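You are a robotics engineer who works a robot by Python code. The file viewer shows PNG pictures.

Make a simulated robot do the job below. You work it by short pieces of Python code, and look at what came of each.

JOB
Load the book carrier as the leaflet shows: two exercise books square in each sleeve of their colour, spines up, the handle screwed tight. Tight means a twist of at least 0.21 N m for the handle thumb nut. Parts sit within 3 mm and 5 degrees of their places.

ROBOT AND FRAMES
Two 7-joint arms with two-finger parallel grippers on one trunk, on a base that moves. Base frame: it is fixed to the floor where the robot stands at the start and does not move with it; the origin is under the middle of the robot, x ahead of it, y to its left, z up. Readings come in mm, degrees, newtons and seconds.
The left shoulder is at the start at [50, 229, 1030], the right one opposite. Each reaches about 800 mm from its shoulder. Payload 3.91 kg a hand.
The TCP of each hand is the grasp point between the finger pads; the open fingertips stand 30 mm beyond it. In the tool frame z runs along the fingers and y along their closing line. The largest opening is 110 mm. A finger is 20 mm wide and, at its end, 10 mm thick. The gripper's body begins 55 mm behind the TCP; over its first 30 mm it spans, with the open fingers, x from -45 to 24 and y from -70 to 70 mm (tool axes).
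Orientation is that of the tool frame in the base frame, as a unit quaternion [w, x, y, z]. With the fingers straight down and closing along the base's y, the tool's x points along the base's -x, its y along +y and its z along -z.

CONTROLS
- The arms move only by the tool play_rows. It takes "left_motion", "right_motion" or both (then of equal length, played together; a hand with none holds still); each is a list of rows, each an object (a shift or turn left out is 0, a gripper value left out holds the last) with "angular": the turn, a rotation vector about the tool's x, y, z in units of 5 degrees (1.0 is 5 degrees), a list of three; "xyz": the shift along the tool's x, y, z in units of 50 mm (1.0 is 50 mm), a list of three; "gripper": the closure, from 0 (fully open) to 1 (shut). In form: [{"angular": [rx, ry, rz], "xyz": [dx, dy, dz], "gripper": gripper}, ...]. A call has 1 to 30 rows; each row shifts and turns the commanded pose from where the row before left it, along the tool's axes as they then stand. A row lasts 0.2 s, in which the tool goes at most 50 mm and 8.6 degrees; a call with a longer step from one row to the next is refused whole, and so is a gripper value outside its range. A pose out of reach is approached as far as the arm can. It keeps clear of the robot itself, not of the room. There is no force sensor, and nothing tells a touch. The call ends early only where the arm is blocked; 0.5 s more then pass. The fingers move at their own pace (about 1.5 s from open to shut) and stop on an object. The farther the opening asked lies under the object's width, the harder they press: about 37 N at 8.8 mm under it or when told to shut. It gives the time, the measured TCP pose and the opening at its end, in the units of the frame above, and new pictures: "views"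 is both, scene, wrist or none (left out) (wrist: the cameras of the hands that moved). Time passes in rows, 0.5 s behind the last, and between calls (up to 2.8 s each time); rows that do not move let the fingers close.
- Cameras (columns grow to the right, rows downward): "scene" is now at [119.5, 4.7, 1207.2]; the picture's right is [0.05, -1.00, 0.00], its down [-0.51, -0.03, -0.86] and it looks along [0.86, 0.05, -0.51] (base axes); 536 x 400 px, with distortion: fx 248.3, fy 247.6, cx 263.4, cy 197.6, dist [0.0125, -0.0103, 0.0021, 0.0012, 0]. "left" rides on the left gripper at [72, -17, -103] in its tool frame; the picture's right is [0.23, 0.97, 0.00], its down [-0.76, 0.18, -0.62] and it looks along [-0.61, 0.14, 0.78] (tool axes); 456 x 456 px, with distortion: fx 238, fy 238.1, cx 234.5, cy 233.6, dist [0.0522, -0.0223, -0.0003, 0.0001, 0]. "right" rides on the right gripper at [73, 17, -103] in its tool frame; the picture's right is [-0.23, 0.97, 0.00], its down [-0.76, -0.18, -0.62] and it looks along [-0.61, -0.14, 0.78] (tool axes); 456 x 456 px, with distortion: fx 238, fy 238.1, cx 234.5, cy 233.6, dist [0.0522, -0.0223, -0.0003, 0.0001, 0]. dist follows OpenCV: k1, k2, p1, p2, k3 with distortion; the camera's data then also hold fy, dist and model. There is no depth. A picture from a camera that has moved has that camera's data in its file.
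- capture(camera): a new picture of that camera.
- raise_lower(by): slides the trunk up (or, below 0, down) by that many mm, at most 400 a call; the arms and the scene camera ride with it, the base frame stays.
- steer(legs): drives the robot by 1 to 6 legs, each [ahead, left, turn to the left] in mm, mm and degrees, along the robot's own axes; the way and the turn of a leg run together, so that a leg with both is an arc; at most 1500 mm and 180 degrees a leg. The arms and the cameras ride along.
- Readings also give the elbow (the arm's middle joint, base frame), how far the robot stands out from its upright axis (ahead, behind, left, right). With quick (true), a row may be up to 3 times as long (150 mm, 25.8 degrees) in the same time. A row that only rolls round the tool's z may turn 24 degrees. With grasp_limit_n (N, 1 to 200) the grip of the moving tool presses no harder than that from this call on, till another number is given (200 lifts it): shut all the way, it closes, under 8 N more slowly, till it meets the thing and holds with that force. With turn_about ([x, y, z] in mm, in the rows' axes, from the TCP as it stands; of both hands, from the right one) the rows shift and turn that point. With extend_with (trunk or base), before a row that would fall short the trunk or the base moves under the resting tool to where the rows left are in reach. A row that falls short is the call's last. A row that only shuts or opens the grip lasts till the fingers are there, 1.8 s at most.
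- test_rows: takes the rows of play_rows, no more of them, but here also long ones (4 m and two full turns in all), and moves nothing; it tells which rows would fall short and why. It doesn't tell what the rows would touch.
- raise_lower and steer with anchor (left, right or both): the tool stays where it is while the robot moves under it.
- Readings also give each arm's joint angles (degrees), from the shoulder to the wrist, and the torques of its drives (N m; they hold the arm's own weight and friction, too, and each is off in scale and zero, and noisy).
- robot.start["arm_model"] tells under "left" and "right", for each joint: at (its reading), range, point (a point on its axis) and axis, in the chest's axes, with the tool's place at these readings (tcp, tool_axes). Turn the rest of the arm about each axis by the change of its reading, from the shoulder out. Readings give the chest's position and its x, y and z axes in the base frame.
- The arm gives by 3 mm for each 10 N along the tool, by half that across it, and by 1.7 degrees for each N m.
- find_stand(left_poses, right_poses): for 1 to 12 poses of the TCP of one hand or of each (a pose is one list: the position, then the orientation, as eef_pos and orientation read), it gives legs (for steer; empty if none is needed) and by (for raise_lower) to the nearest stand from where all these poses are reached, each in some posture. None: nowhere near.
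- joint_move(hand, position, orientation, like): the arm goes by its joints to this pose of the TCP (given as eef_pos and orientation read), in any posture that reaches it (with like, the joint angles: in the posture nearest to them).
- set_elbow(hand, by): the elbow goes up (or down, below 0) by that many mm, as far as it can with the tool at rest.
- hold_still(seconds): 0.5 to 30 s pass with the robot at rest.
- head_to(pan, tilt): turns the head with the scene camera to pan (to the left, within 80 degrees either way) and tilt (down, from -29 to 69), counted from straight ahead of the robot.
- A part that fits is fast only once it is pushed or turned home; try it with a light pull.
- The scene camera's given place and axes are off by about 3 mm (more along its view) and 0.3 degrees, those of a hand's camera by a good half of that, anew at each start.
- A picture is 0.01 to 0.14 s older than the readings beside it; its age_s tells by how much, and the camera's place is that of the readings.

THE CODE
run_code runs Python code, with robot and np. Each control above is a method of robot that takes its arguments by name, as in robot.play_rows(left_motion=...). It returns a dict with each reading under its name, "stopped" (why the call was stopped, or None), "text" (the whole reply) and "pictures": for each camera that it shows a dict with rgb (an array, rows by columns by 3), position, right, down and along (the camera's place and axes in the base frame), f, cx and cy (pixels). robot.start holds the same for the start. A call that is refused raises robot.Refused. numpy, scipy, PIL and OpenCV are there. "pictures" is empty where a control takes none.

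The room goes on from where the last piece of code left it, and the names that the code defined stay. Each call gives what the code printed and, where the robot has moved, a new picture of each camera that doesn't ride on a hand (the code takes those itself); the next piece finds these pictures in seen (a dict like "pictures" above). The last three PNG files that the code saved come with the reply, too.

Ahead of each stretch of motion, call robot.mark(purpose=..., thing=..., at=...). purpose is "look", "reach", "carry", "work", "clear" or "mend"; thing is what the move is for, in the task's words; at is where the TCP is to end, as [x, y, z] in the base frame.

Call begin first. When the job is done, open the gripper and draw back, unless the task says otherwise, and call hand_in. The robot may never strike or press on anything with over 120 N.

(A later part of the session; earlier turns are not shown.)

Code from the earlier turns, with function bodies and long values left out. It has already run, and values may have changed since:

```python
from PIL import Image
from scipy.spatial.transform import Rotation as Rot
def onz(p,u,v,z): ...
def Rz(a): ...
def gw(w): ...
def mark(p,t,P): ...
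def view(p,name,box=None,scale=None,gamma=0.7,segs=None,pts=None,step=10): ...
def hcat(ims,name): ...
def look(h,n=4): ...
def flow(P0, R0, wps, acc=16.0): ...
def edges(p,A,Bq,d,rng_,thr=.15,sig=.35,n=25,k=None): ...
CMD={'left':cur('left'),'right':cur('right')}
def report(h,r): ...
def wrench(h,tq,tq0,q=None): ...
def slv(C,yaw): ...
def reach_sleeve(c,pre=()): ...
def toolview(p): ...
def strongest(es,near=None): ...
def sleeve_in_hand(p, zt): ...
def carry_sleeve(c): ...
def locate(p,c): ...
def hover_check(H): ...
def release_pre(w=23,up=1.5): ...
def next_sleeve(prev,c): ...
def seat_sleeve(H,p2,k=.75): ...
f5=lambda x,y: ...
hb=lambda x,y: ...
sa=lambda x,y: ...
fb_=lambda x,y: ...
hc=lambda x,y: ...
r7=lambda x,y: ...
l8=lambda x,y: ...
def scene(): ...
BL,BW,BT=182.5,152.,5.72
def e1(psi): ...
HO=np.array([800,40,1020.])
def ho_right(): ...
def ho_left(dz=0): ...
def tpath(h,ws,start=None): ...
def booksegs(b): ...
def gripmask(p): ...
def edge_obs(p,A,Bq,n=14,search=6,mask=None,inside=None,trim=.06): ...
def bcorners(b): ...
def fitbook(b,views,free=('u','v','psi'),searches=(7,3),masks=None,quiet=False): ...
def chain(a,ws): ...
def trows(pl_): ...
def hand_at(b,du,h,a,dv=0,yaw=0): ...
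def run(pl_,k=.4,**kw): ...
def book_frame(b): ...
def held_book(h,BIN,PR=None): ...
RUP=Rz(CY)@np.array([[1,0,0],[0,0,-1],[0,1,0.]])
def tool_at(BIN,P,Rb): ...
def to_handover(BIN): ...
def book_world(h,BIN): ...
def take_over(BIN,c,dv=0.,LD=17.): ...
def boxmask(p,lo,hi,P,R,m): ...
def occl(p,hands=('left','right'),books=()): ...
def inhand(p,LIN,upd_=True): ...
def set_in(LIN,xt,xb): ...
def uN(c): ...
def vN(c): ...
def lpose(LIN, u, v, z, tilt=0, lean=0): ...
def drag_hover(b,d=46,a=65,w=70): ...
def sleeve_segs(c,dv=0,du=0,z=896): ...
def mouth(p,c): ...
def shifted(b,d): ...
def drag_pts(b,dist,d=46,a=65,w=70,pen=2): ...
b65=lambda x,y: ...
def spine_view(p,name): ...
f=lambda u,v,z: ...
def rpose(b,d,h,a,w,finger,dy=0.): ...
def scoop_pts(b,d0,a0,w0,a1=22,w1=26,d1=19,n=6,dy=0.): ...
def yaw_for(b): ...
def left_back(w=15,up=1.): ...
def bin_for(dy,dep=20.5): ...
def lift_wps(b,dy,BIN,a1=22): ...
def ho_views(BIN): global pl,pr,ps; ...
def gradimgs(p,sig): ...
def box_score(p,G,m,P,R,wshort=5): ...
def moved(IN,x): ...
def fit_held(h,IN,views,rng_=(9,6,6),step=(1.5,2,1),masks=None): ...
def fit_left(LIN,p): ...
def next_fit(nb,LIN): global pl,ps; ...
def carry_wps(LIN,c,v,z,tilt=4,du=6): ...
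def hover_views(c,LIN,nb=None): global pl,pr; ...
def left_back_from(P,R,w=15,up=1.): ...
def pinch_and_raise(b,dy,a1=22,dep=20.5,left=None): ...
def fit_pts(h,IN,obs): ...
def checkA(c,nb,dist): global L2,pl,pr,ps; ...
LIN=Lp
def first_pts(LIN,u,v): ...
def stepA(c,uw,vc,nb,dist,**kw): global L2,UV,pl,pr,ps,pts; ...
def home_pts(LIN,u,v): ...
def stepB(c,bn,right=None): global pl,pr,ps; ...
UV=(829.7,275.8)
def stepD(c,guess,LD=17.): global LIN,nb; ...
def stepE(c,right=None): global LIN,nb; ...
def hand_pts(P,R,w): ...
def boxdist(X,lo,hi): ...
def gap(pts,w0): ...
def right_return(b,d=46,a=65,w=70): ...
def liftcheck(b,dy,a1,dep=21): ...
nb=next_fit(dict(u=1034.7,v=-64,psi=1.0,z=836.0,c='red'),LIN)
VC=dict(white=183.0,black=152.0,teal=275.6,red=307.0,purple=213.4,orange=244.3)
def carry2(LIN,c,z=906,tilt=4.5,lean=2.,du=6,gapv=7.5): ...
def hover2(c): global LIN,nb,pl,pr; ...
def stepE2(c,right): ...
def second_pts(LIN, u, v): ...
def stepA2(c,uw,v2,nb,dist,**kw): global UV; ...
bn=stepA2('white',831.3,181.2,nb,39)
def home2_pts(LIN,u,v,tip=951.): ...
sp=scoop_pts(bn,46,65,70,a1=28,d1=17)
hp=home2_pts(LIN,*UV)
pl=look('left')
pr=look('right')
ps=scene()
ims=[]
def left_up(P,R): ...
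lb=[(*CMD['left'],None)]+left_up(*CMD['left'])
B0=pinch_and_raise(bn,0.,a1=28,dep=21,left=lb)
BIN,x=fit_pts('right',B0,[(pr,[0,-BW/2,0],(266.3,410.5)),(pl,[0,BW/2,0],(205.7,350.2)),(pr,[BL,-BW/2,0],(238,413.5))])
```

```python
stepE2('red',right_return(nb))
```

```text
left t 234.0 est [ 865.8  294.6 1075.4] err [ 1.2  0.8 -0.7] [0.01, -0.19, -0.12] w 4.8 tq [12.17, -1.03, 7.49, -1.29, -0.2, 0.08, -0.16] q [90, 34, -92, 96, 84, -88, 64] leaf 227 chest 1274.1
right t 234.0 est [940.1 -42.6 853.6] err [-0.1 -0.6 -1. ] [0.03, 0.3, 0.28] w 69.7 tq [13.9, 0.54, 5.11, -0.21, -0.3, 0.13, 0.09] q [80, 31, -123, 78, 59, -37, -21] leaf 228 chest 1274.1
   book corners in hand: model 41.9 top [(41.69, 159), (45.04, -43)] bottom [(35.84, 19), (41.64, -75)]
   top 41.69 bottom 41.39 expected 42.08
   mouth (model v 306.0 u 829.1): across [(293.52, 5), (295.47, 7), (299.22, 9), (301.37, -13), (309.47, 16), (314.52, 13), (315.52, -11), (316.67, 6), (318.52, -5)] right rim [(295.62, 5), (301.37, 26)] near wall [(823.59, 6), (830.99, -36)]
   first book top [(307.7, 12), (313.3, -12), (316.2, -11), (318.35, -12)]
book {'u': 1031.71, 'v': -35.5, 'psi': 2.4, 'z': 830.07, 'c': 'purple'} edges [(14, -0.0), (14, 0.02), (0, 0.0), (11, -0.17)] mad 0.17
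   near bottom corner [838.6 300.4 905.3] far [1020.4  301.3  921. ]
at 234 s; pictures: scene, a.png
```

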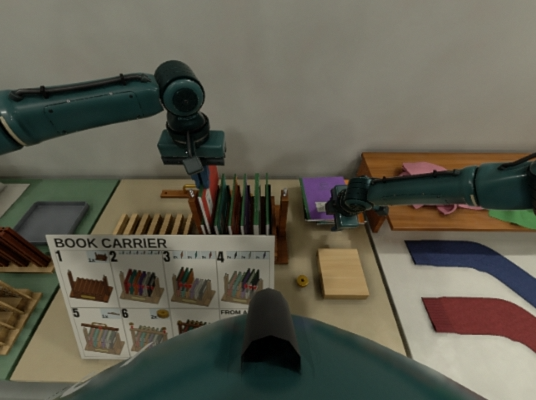

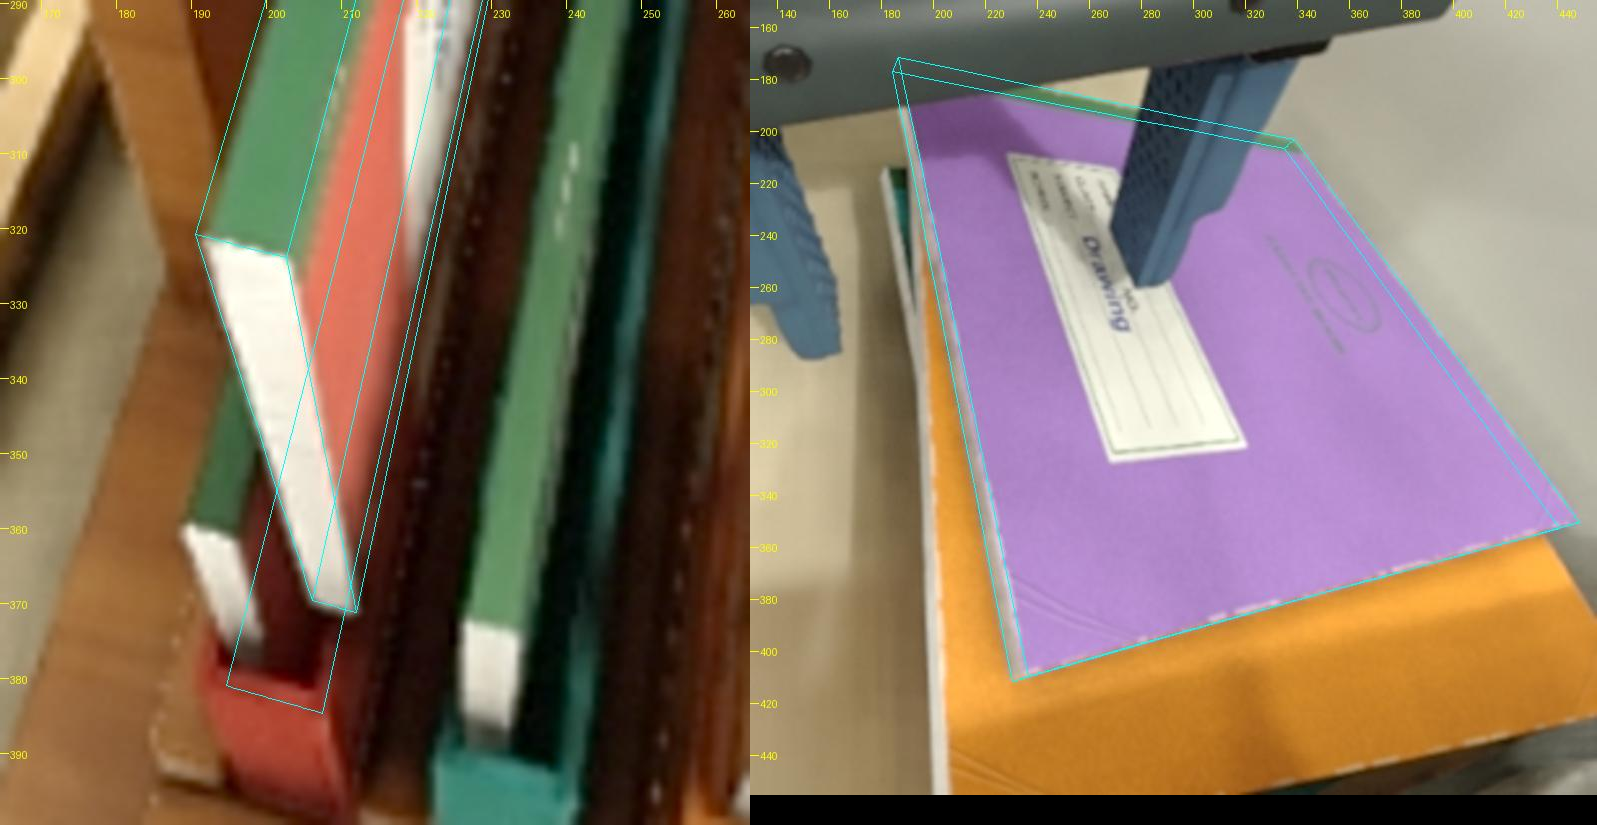

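```python
bn=stepA2('red',831.2,305.7,nb,33)
```

```text
left t 236.4 est [ 868.1  302.  1041.9] err [-2.7 -2.1 -1.5] [0.16, 0.15, 0.17] w 5.1 tq [12.82, -1.25, 6.95, -0.81, -0.18, 0.12, -0.15] q [86, 33, -92, 92, 86, -87, 59] leaf 203 chest 1274.1
right t 236.4 est [910.  -40.  843.8] err [0.8 0.7 3.3] [0.13, -0.93, -0.15] w 70.0 tq [10.31, 0.91, 3.17, 0.29, 0.36, -0.17, 0.03] q [78, 34, -122, 84, 48, -40, -12] leaf 210 chest 1274.1
   book corners in hand: model 41.5 top [(42.09, 166), (45.39, -50)] bottom [(36.14, 12), (45.29, -26), (47.59, 9)]
   top 42.09 bottom 41.79 expected 41.79
book {'u': 1000.34, 'v': -36.44, 'psi': 2.33, 'z': 830.07, 'c': 'purple'} edges [(13, -0.01), (14, -0.56), (1, -0.4), (10, -0.18)] mad 0.39
at 236 s; pictures: scene, a.png
```

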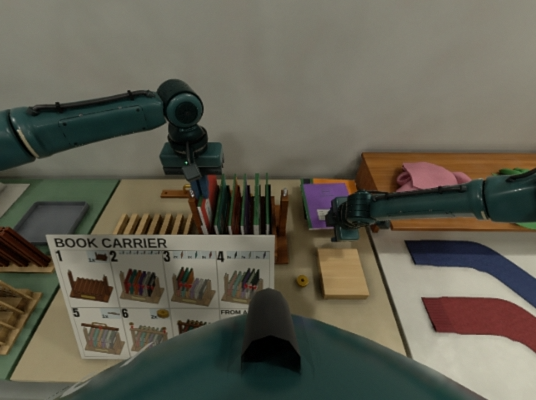

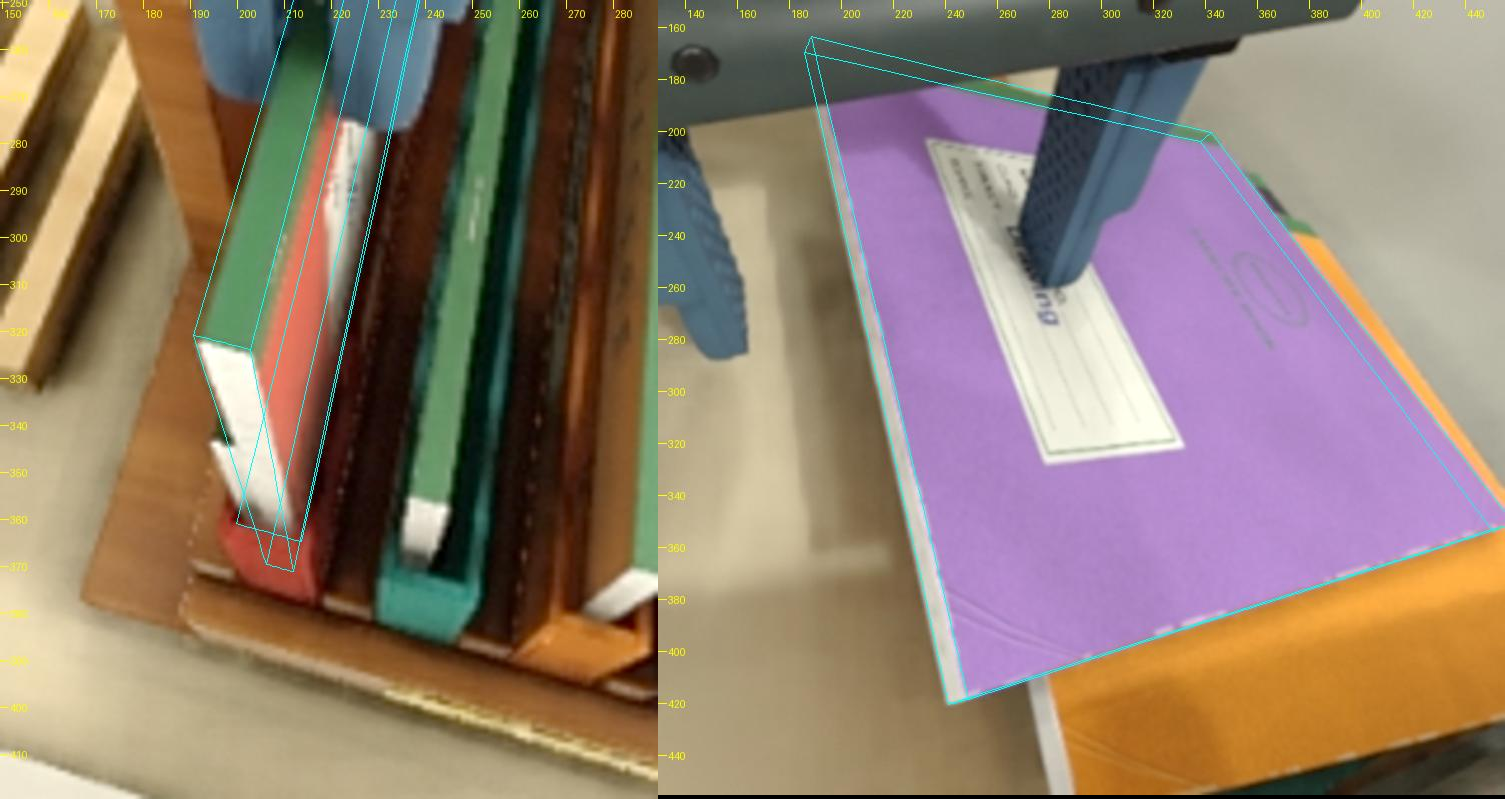

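```python
def stepB2(c,bn,a1,a0=65,w0=70,d1=17):
    global pl,pr,ps
    hp=home2_pts(LIN,*UV); mark('carry',c+' exercise book',hp[-1][0]); d={'left':hp}
    if bn is not None:
        sp=scoop_pts(bn,46,a0,w0,a1=a1,d1=d1); print('gap',gap(sp,w0)); d['right']=sp
    run(d,grasp_limit_n=32)
    pl=look('left'); pr=look('right'); ps=scene(); ims=[]
    view(pl,'tmp_.jpg',(150,220,280,400),4.); ims.append(Image.open('tmp_.jpg').copy())
    if bn is not None:
        view(pr,'tmp_.jpg',(130,150,350,456),2.4,segs=booksegs(bn)); ims.append(Image.open('tmp_.jpg').copy())
        view(ps,'tmp_.jpg',(290,165,390,300),5,segs=booksegs(bn)); ims.append(Image.open('tmp_.jpg').copy())
    hcat(ims,'a.png')
stepB2('red',bn,32)
```

```text
gap [ 6.5 23.2]
left t 238.3 est [872.5 305.3 979.7] err [-1.4 -0.4 -1.2] [-0.04, 0.22, 0.14] w 12.9 tq [12.45, -0.4, 6.58, -0.14, -0.05, -0.01, -0.14] q [80, 32, -95, 88, 82, -80, 57] leaf 161 chest 1276.1
right t 238.3 est [908.  -39.5 837.1] err [ 0.4  0.8 -0. ] [0.02, -0.45, -0.2] w 26.1 tq [11.57, 2.84, 4.62, 1.51, -0.48, -0.33, 0.01] q [58, 38, -112, 88, -18, -52, 28] leaf 197 chest 1276.1
at 238 s; pictures: scene, a.png
```

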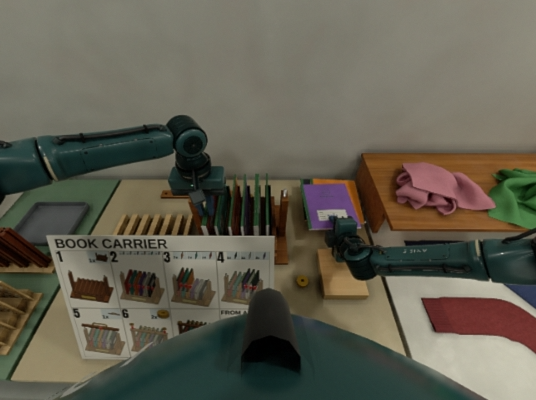

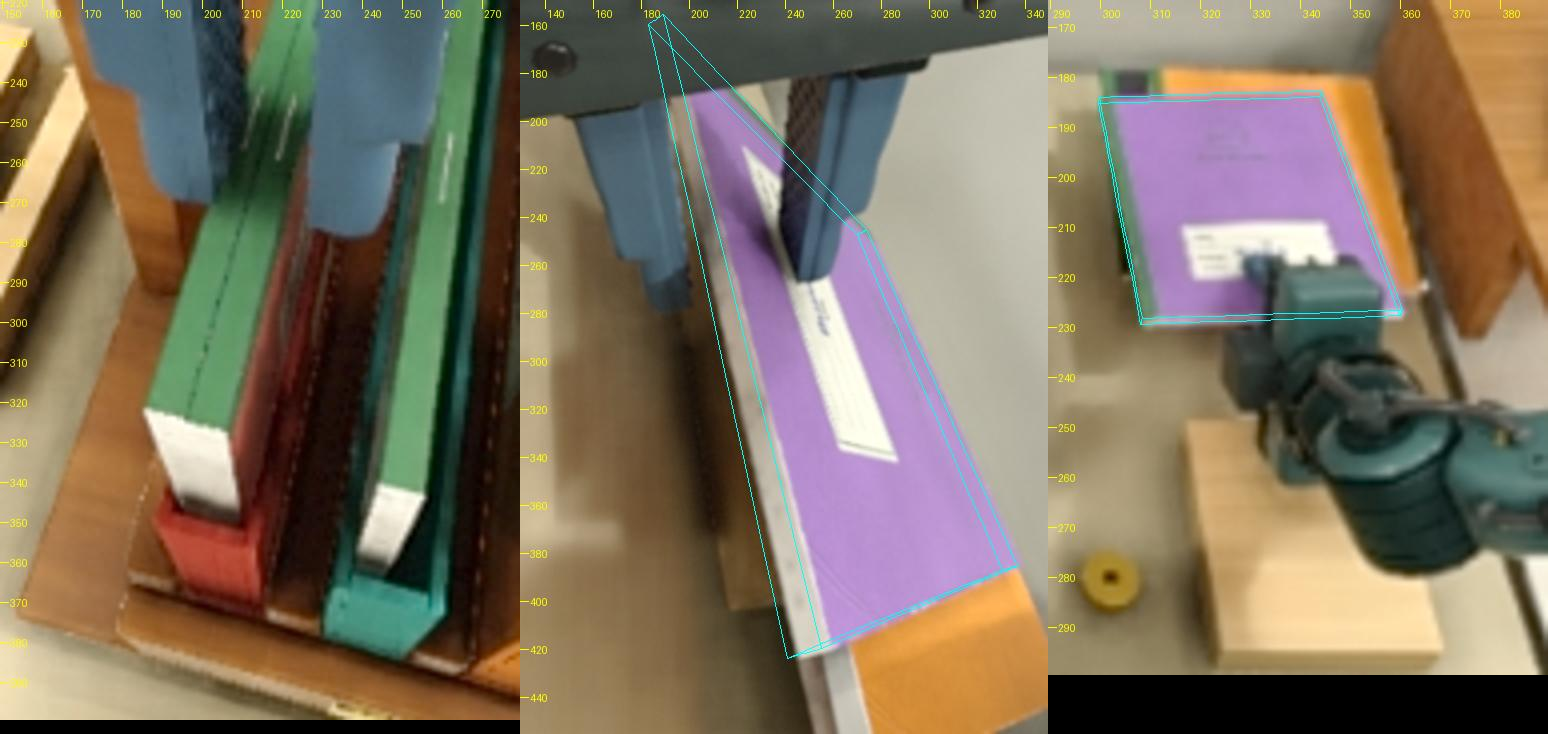

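```python
def lift_wps(b,dy,BIN,a1=22):
    H=lambda du,h,a: rpose(b,19+du,h,a,0,'low',dy); Ph,Rh=tool_at(BIN,HO,RUP); s,c=np.sin(np.radians([a1,16])),np.cos(np.radians([a1,16]))
    h1=max(45,1.3*(85*(s[0]-s[1])+49*(c[1]-c[0])))
    w1=H(0,h1,16); w2=H(-35,max(75,h1+28,900-b['z']),6); Pm=np.array([Ph[0]+8,w2[0][1]+.2*(Ph[1]-w2[0][1]),975])
    Rm=w2[1]@Rot.from_rotvec(.35*Rot.from_matrix(w2[1].T@Rh).as_rotvec()).as_matrix()
    return [(*w1,dict(b=15,v=28)),(*w2,dict(b=40,v=44)),(Pm,Rm,dict(b=60)),(Ph,Rh,dict(w=8.4))]
def stepC2(bn,a1,dep=21):
    global B0,BIN
    g=gap(flow(*CMD['right'],lift_wps(bn,0.,bin_for(0.,dep),a1)),6); print('gap',g); assert g[0]>4
    lb=[(*CMD['left'],None)]+left_up(*CMD['left'])
    B0=pinch_and_raise(bn,0.,a1=a1,dep=dep,left=lb)
    BIN,x=fit_held('right',B0,[pr,pl,ps],rng_=(7.5,1,3)); ho_views(BIN)
stepC2(bn,32)
```

```text
gap [10.4 42.1]
rows 12 18
right t 242.9 est [ 790.9   40.9 1020.7] err [-0.1  0.9  0.7] [-0.04, -0.19, 0.09] w 4.5 tq [7.8, 1.89, 4.38, 4.65, -1.17, -0.25, 0.01] q [40, 41, -96, 123, -54, -88, 99] leaf 148 chest 1276.1
left t 242.9 est [ 840.5   39.9 1159.1] err [-1.5 -0.4 -0.9] [-0.02, 0.28, 0.18] w 29.8 tq [12.23, 0.27, 5.96, -1.45, 0.01, 0.02, -0.18] q [97, -10, -85, 60, 94, -97, 71] leaf 269 chest 1276.1
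   held fit: along, up, turn, side(other hand), side(scene) [-7.56, -0.92, 0.25, 1.78, -1.18]
at 243 s; pictures: scene, a.png
```

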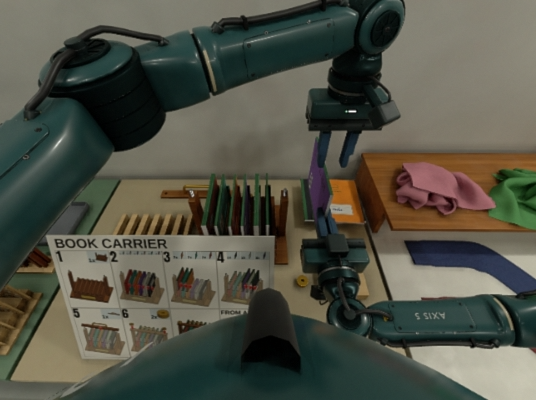

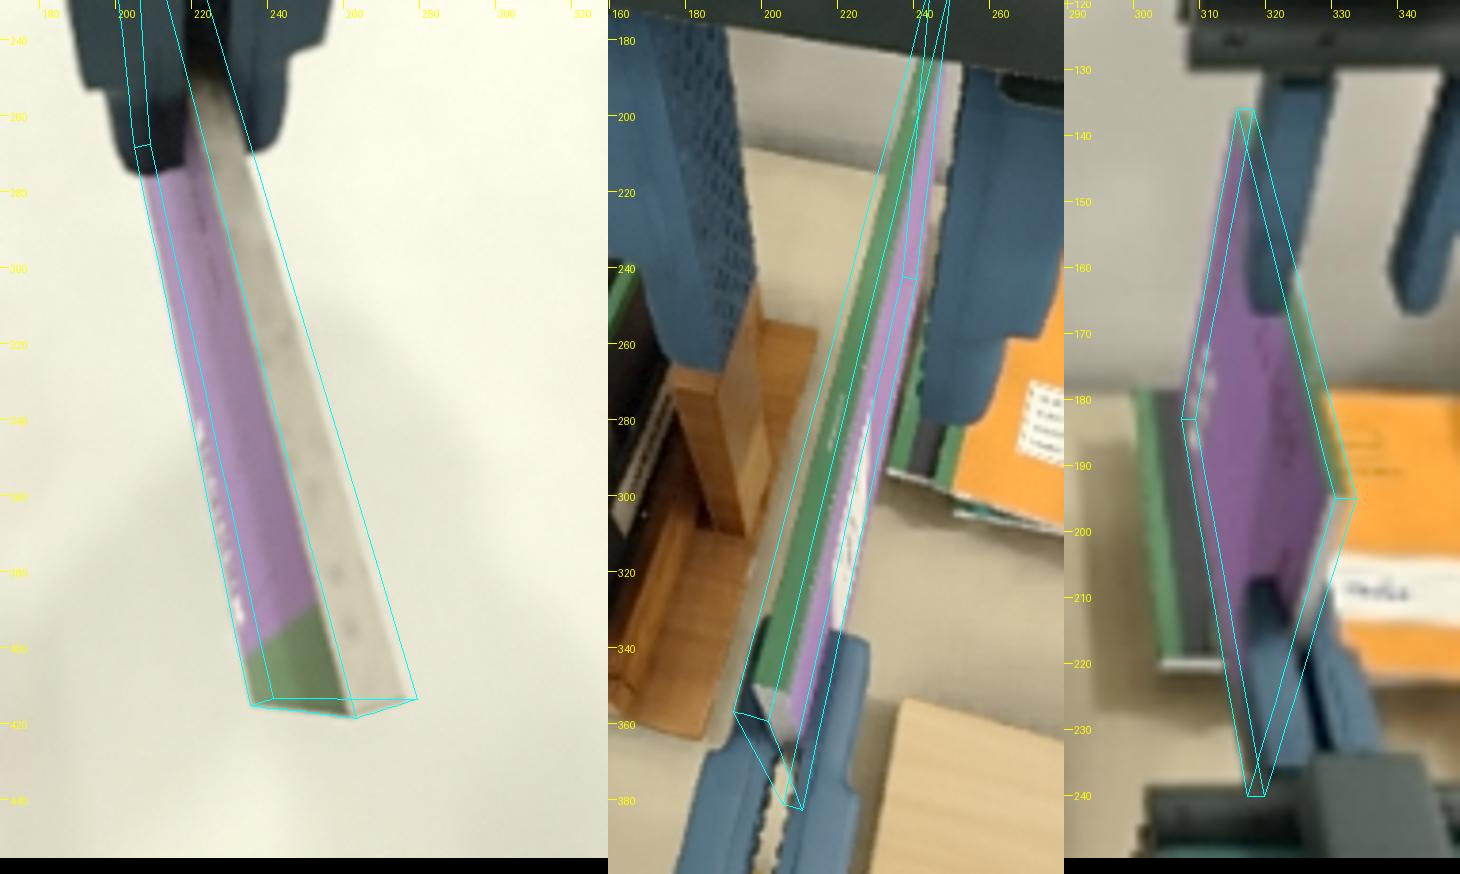

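```python
BIN,x=fit_pts('right',B0,[(pr,[0,-BW/2,0],(269,415.7)),(pl,[0,BW/2,0],(202.7,350.3)),(pr,[BL,-BW/2,0],(238,414.7))])
def guess_from_FL(F,psi,z,c):
    C=F+Rz(psi)@[BL/2,-BW/2,0]; return dict(u=C[0],v=C[1],psi=psi,z=z,c=c)
F=onz(pl,250,296.5,824.5); print(F)
stepD('purple',guess_from_FL(F,-3.05,824.5,'orange'),LD=14.)
print('first book top',edges(ps,[845,0,947],[900,0,947],[0,1,0],(VC['purple']-6,VC['purple']+13),sig=.3))
```

```text
[-3.1 -0.8  0.2  2.1] [ 0.2 -0.  -0.1 -0.1  0.2 -0.1  0.   0.6]
[943.6   8.1 824.5]
left t 243.9 est [ 838.9   41.8 1111.2] err [ 0.7  0.4 -0.9] [0.11, 0.17, 0.18] w 29.8 tq [12.93, 0.07, 6.24, -0.89, -0.05, 0.13, -0.08] q [93, -9, -89, 63, 92, -92, 73] leaf 248 chest 1276.4
left grip 4.9 t 245.2 None
right grip 29.7 t 246.0 None
book in left hand [42.6 -0.6 91.4] turn -0.15
book {'u': 1026.13, 'v': -64.32, 'psi': -4.38, 'z': 824.5, 'c': 'orange'} edges [(28, -0.03), (14, -0.08), (14, -0.06), (19, -0.71)] mad 0.12
   book corners in hand: model 42.6 top [(42.83, 100), (44.08, -28)] bottom [(37.68, 6), (41.23, 26)]
   top 42.83 bottom 42.42 expected 42.42
first book top [(208.05, 5), (214.8, 13), (220.15, -22), (225.3, 6)]
at 246 s; pictures: scene, a.png
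```

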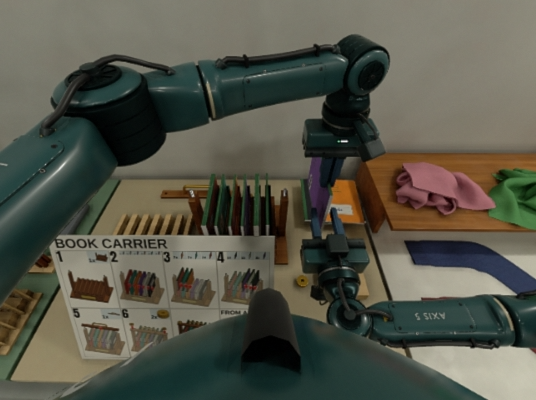

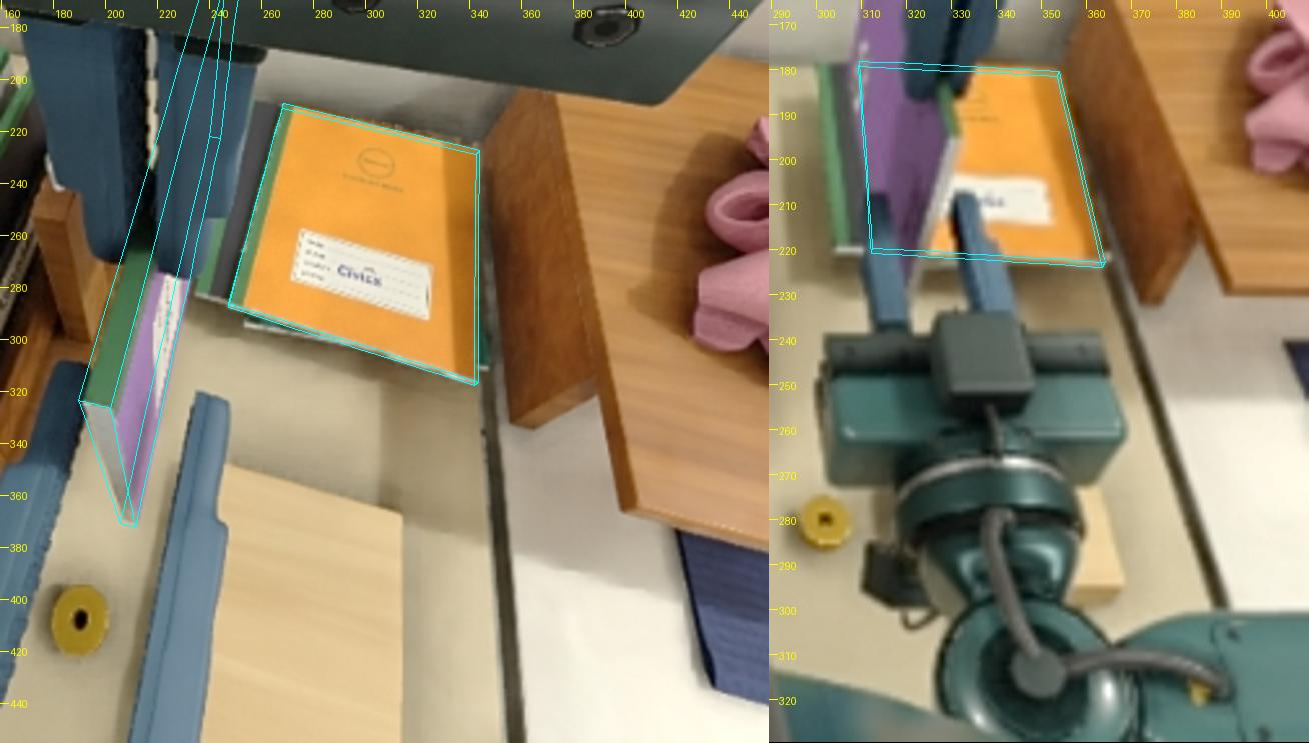

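```python
stepE2('purple',right_return(nb))
```

```text
left t 250.2 est [ 866.8  198.1 1076.8] err [ 0.4 -2.2  0.8] [-0.02, -0.23, -0.04] w 4.9 tq [12.72, -0.88, 7.38, -1.19, -0.18, 0.02, -0.13] q [90, 18, -92, 87, 85, -89, 70] leaf 229 chest 1273.9
right t 250.2 est [936.9 -59.  848.9] err [ 0.1 -1.6 -0. ] [0.01, 0.09, -0.24] w 69.7 tq [14.23, 1.49, 4.89, 0.01, -0.32, 0.06, 0.06] q [79, 32, -123, 78, 56, -40, -12] leaf 230 chest 1273.9
   book corners in hand: model 42.6 top [(42.83, 131), (46.93, -40)] bottom [(41.43, -71)]
   top 42.83 bottom 41.18 expected 42.42
   mouth (model v 213.2 u 829.8): across [(204.77, 14), (206.72, -22), (215.67, 35), (221.77, -32), (223.07, -33), (225.27, 9)] right rim [(201.72, 13), (205.32, 24), (210.67, -4)] near wall [(827.67, 10), (830.07, -59)]
   first book top [(211.75, -16), (214.35, -11), (216.15, -9), (219.35, -10), (221.05, -10), (223.25, -12)]
book {'u': 1027.5, 'v': -65.07, 'psi': -4.59, 'z': 825.3, 'c': 'orange'} edges [(14, -0.0), (14, -0.01), (0, 0.0), (11, -0.12)] mad 0.12
   near bottom corner [839.1 203.7 906.8] far [1020.9  204.8  923.3]
at 250 s; pictures: scene, a.png
```

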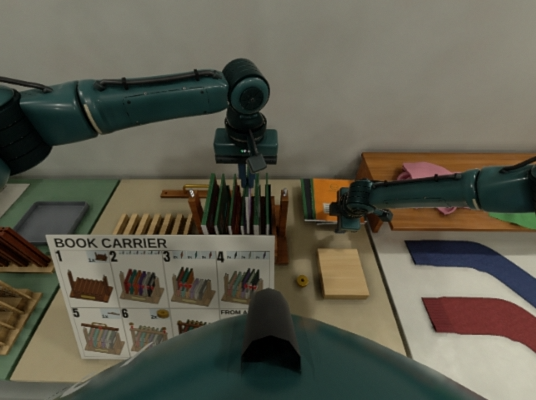

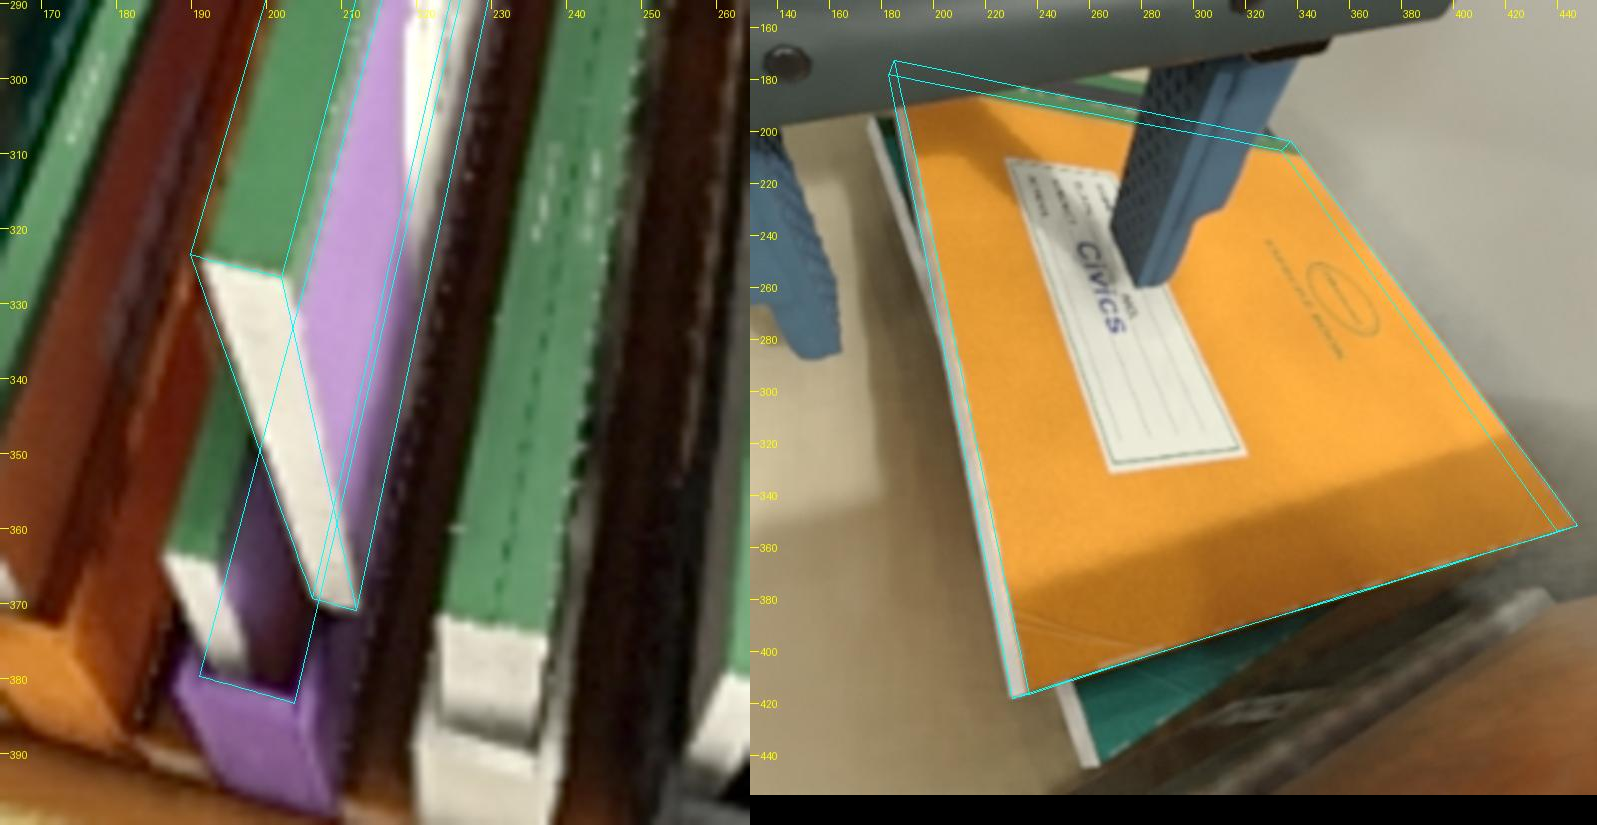

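```python
nb['z']=824.9
bn=stepA2('purple',830.1,211.1,nb,27)
```

```text
left t 252.8 est [ 870.1  211.  1042.5] err [-0.9  1.4 -0.6] [-0.07, 0.3, -0.05] w 5.2 tq [13.73, -0.58, 7.57, -0.58, -0.02, -0.04, -0.16] q [86, 18, -92, 82, 87, -87, 65] leaf 206 chest 1276.8
right t 252.8 est [914.2 -55.4 838.7] err [3.  0.4 3.4] [0.01, -0.6, 0.03] w 70.1 tq [10.53, 1.59, 2.89, 1.14, 0.31, -0.16, 0.12] q [77, 33, -122, 82, 48, -41, -6] leaf 217 chest 1276.8
   book corners in hand: model 42.0 top [(43.2, 140), (46.35, -52)] bottom [(36.1, 31), (44.55, -29)]
   top 43.2 bottom 41.55 expected 41.55
book {'u': 1004.83, 'v': -61.87, 'psi': -4.53, 'z': 824.9, 'c': 'orange'} edges [(13, -0.02), (13, -0.36), (1, -0.18), (10, -0.5)] mad 0.21
at 253 s; pictures: scene, a.png
```

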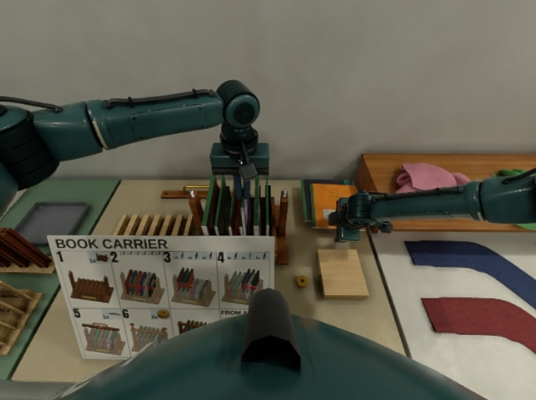

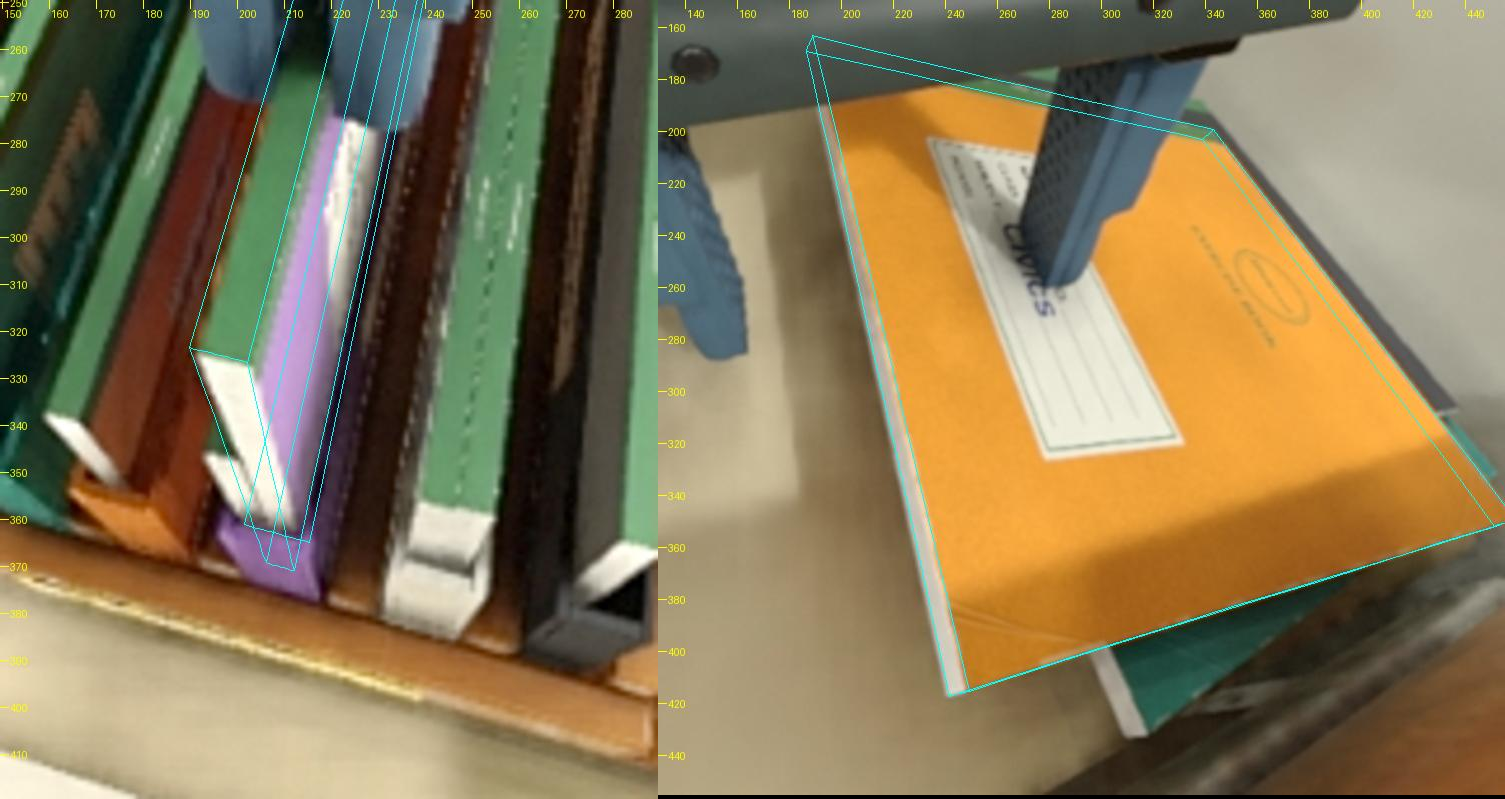

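```python
stepB2('purple',bn,36,d1=15)
```

```text
gap [ 7.9 18.1]
left t 254.6 est [873.  211.6 979.7] err [-1.1  0.5 -0.8] [-0.25, 0.23, -0.05] w 12.7 tq [13.22, -0.86, 6.74, -0.18, 0.01, 0.02, -0.1] q [80, 18, -94, 79, 82, -81, 63] leaf 164 chest 1277.3
right t 254.6 est [911.7 -53.7 833.3] err [-0.5  0.9  0.4] [0.12, -0.23, -0.07] w 26.6 tq [10.78, 2.4, 4.48, 1.47, -0.32, -0.35, 0.07] q [63, 36, -116, 87, -7, -54, 29] leaf 195 chest 1277.3
at 255 s; pictures: scene, a.png
```

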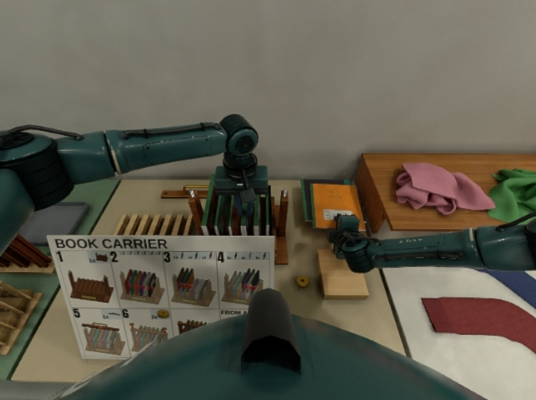

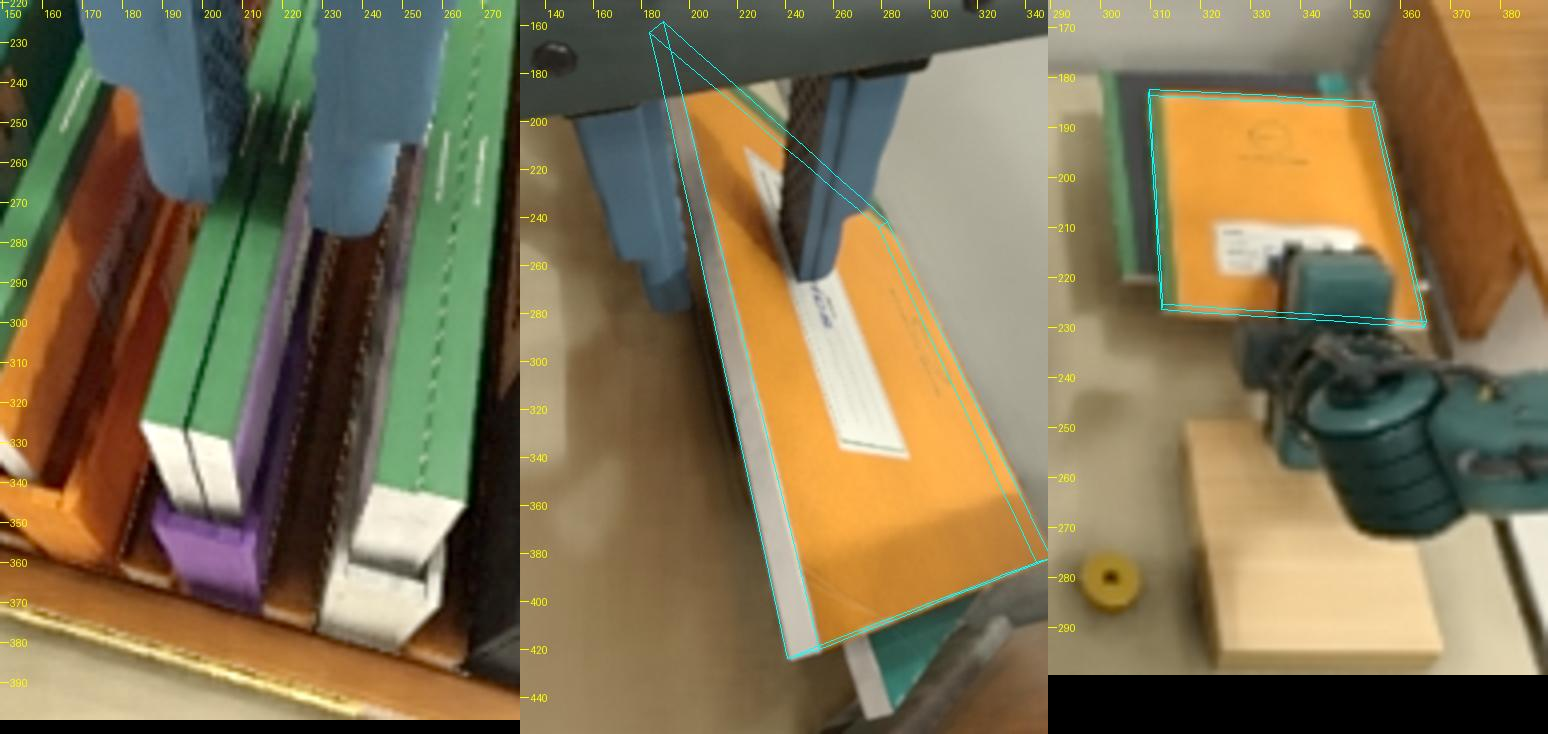

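```python
stepC2(bn,36,dep=22)
```

```text
gap [10.3 36.7]
rows 10 18
right t 258.9 est [ 792.1   41.7 1019.5] err [ 0.1  1.7 -0.5] [0.03, 0.04, -0.01] w 4.4 tq [8.6, 2.32, 4.57, 4.27, -1.15, -0.18, 0.07] q [45, 40, -102, 123, -52, -92, 102] leaf 146 chest 1274.7
left t 258.9 est [ 841.5   42.2 1160.1] err [-0.5  1.9  0.1] [-0.06, -0.1, -0.01] w 29.8 tq [12.79, -0.1, 5.93, -1.43, -0.08, 0.0, -0.14] q [97, -10, -85, 60, 94, -96, 71] leaf 268 chest 1274.7
   held fit: along, up, turn, side(other hand), side(scene) [-1.15, -1.19, 0.35, -0.03, -1.26]
at 259 s; pictures: scene, a.png
```

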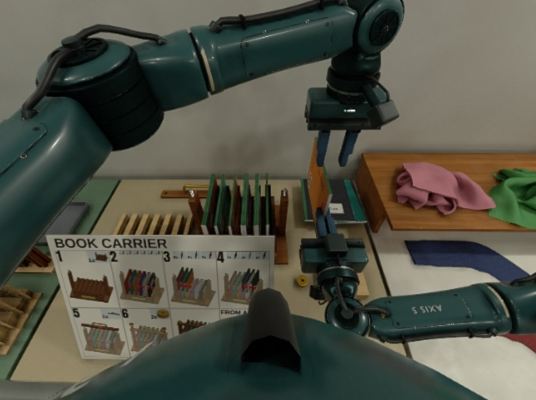

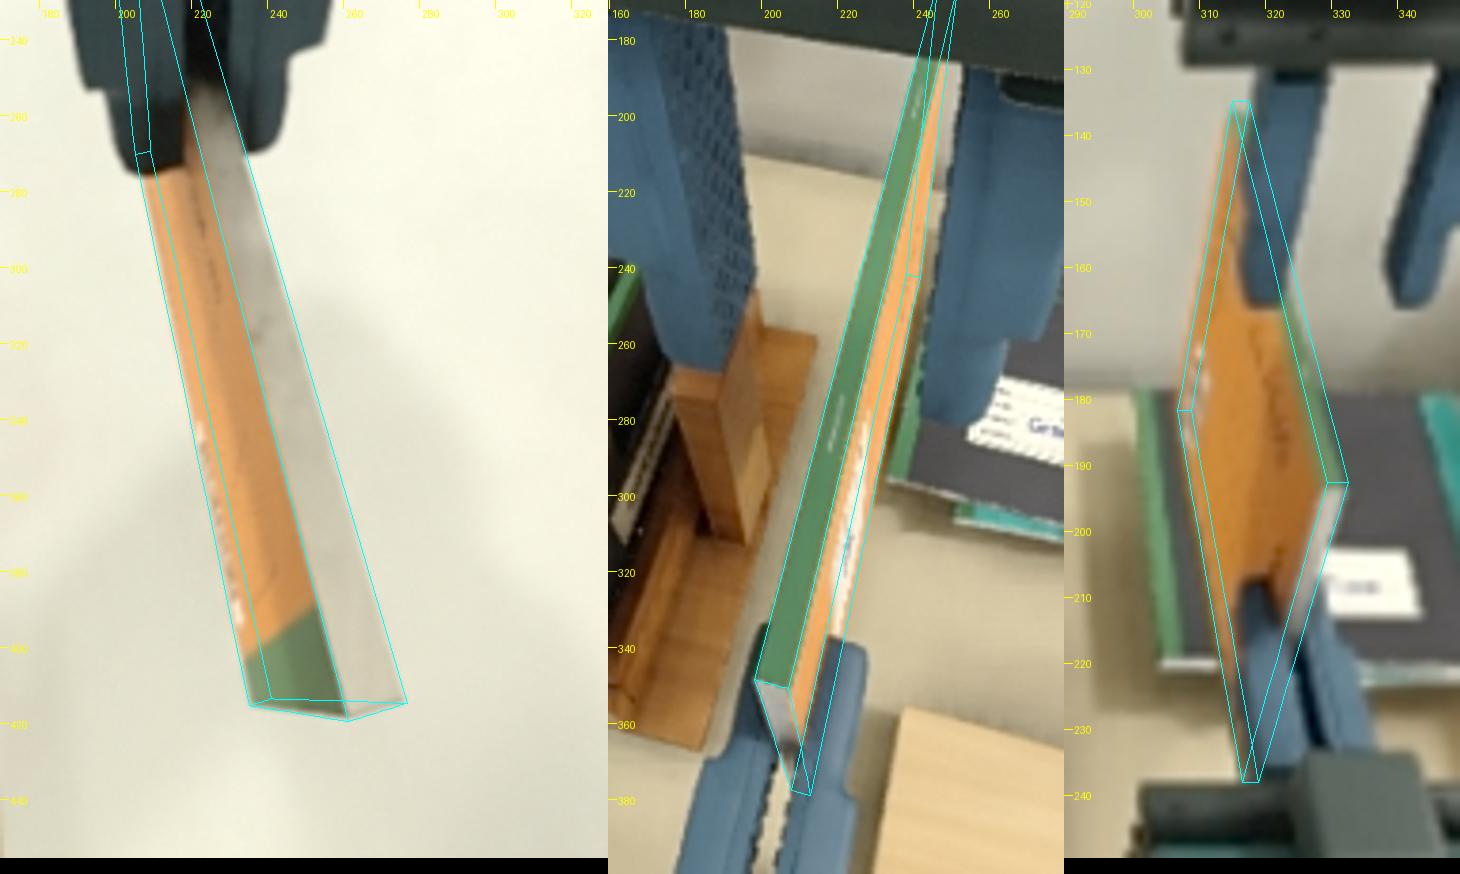

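```python
F=onz(pl,233.5,294.5,818.8); F2=onz(pl,279,305.5,818.8); psi=np.degrees(np.arctan2(F2[0]-F[0],F[1]-F2[1])); print(F,F2,psi)
stepD('orange',guess_from_FL(F,float(np.clip(psi,-3,3)),818.8,'black'),LD=14.)
print('first book top',edges(ps,[845,0,947],[900,0,947],[0,1,0],(VC['orange']-6,VC['orange']+13),sig=.3))
```

```text
[946.2  40.4 818.8] [946.1 -44.5 818.8] -0.07858912364946033
left t 260.2 est [ 841.1   42.2 1110.1] err [ 0.6  0.2 -0.4] [-0.11, 0.23, 0.08] w 29.8 tq [12.87, 0.09, 6.5, -1.4, -0.07, 0.02, -0.16] q [93, -9, -89, 63, 93, -92, 72] leaf 247 chest 1272.9
left grip 4.7 t 261.3 None
right grip 30.1 t 262.1 None
book in left hand [42.1 -0.2 91.3] turn -0.16
book {'u': 1034.41, 'v': -36.36, 'psi': -1.65, 'z': 818.8, 'c': 'black'} edges [(28, 0.17), (13, 1.15), (0, 0.0), (15, 0.12)] mad 0.28
   book corners in hand: model 42.1 top [(42.3, 109), (44.45, -20)] bottom [(36.4, 7), (41.15, 26)]
   top 42.3 bottom 41.87 expected 41.87
first book top [(243.75, 14), (249.4, -16), (256.0, -3)]
at 262 s; pictures: scene, a.png
```

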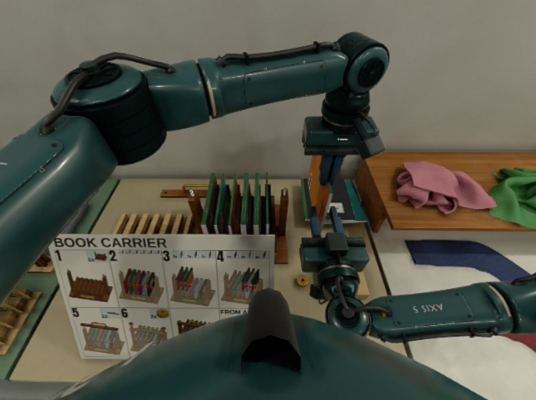

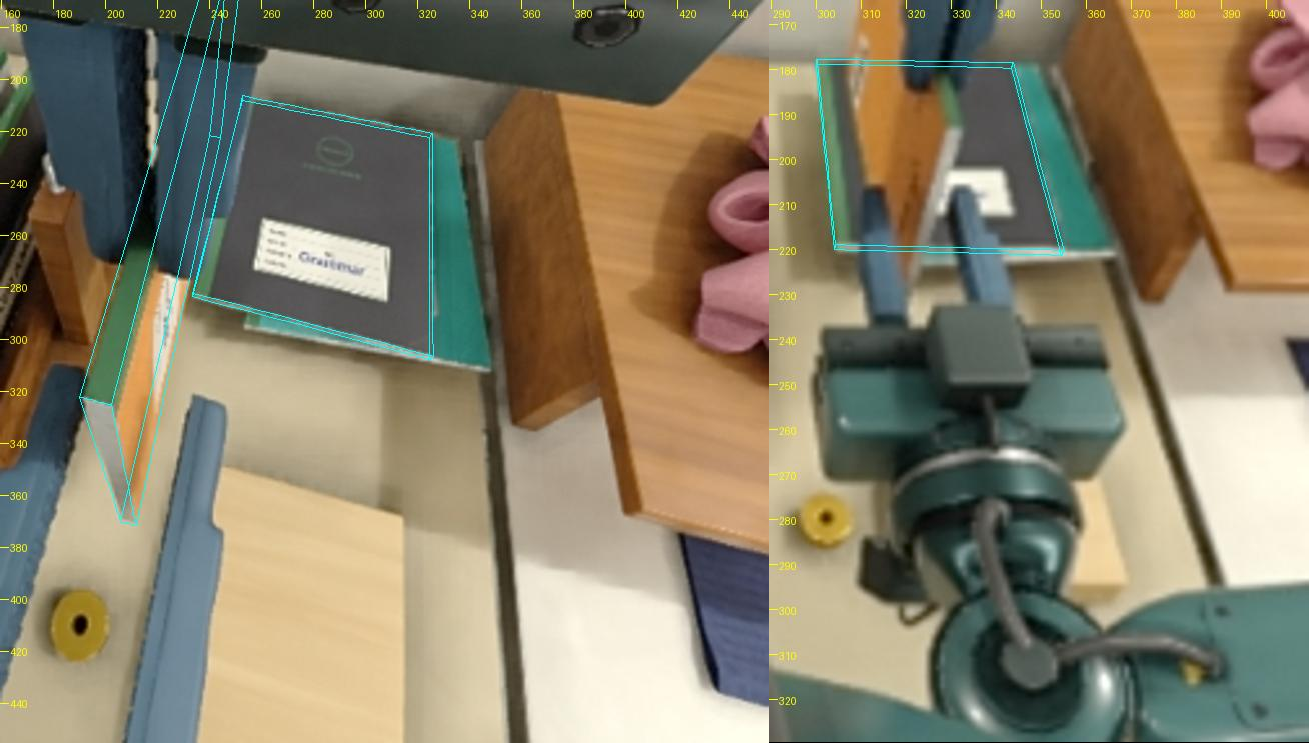

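```python
VC['orange']=243.4
stepE2('orange',right_return(nb))
```

```text
left t 266.3 est [ 864.2  231.2 1076.6] err [-1.5  0.9  0.7] [-0.01, 0.18, -0.18] w 4.7 tq [13.16, -0.86, 7.31, -1.29, -0.21, 0.07, -0.12] q [89, 23, -91, 91, 84, -89, 68] leaf 228 chest 1277.8
right t 266.3 est [945.1 -31.5 843.1] err [ 0.3  2.2 -0.1] [-0.11, 0.29, 0.16] w 69.9 tq [14.78, 0.92, 4.82, -0.05, -0.31, -0.02, 0.06] q [78, 27, -122, 74, 58, -39, -16] leaf 216 chest 1277.8
   book corners in hand: model 42.1 top [(42.28, 161), (45.78, -48)] bottom [(36.18, 17), (41.38, -81), (45.93, 24)]
   top 42.28 bottom 41.13 expected 41.85
   mouth (model v 244.1 u 829.5): across [(231.57, 11), (233.42, 11), (239.22, -13), (246.02, 35), (250.62, -21), (251.92, -22), (254.77, -39)] right rim [(234.52, 10), (238.77, 26)] near wall [(830.4, -38)]
   first book top [(245.0, -21), (249.6, -12), (251.3, -10), (254.45, -12)]
book {'u': 1035.79, 'v': -35.16, 'psi': -1.68, 'z': 818.48, 'c': 'black'} edges [(14, 0.01), (14, 0.02), (2, 0.04), (11, 0.04)] mad 0.16
   near bottom corner [835.2 236.9 906.8] far [1017.2  237.6  921.4]
at 266 s; pictures: scene, a.png
```

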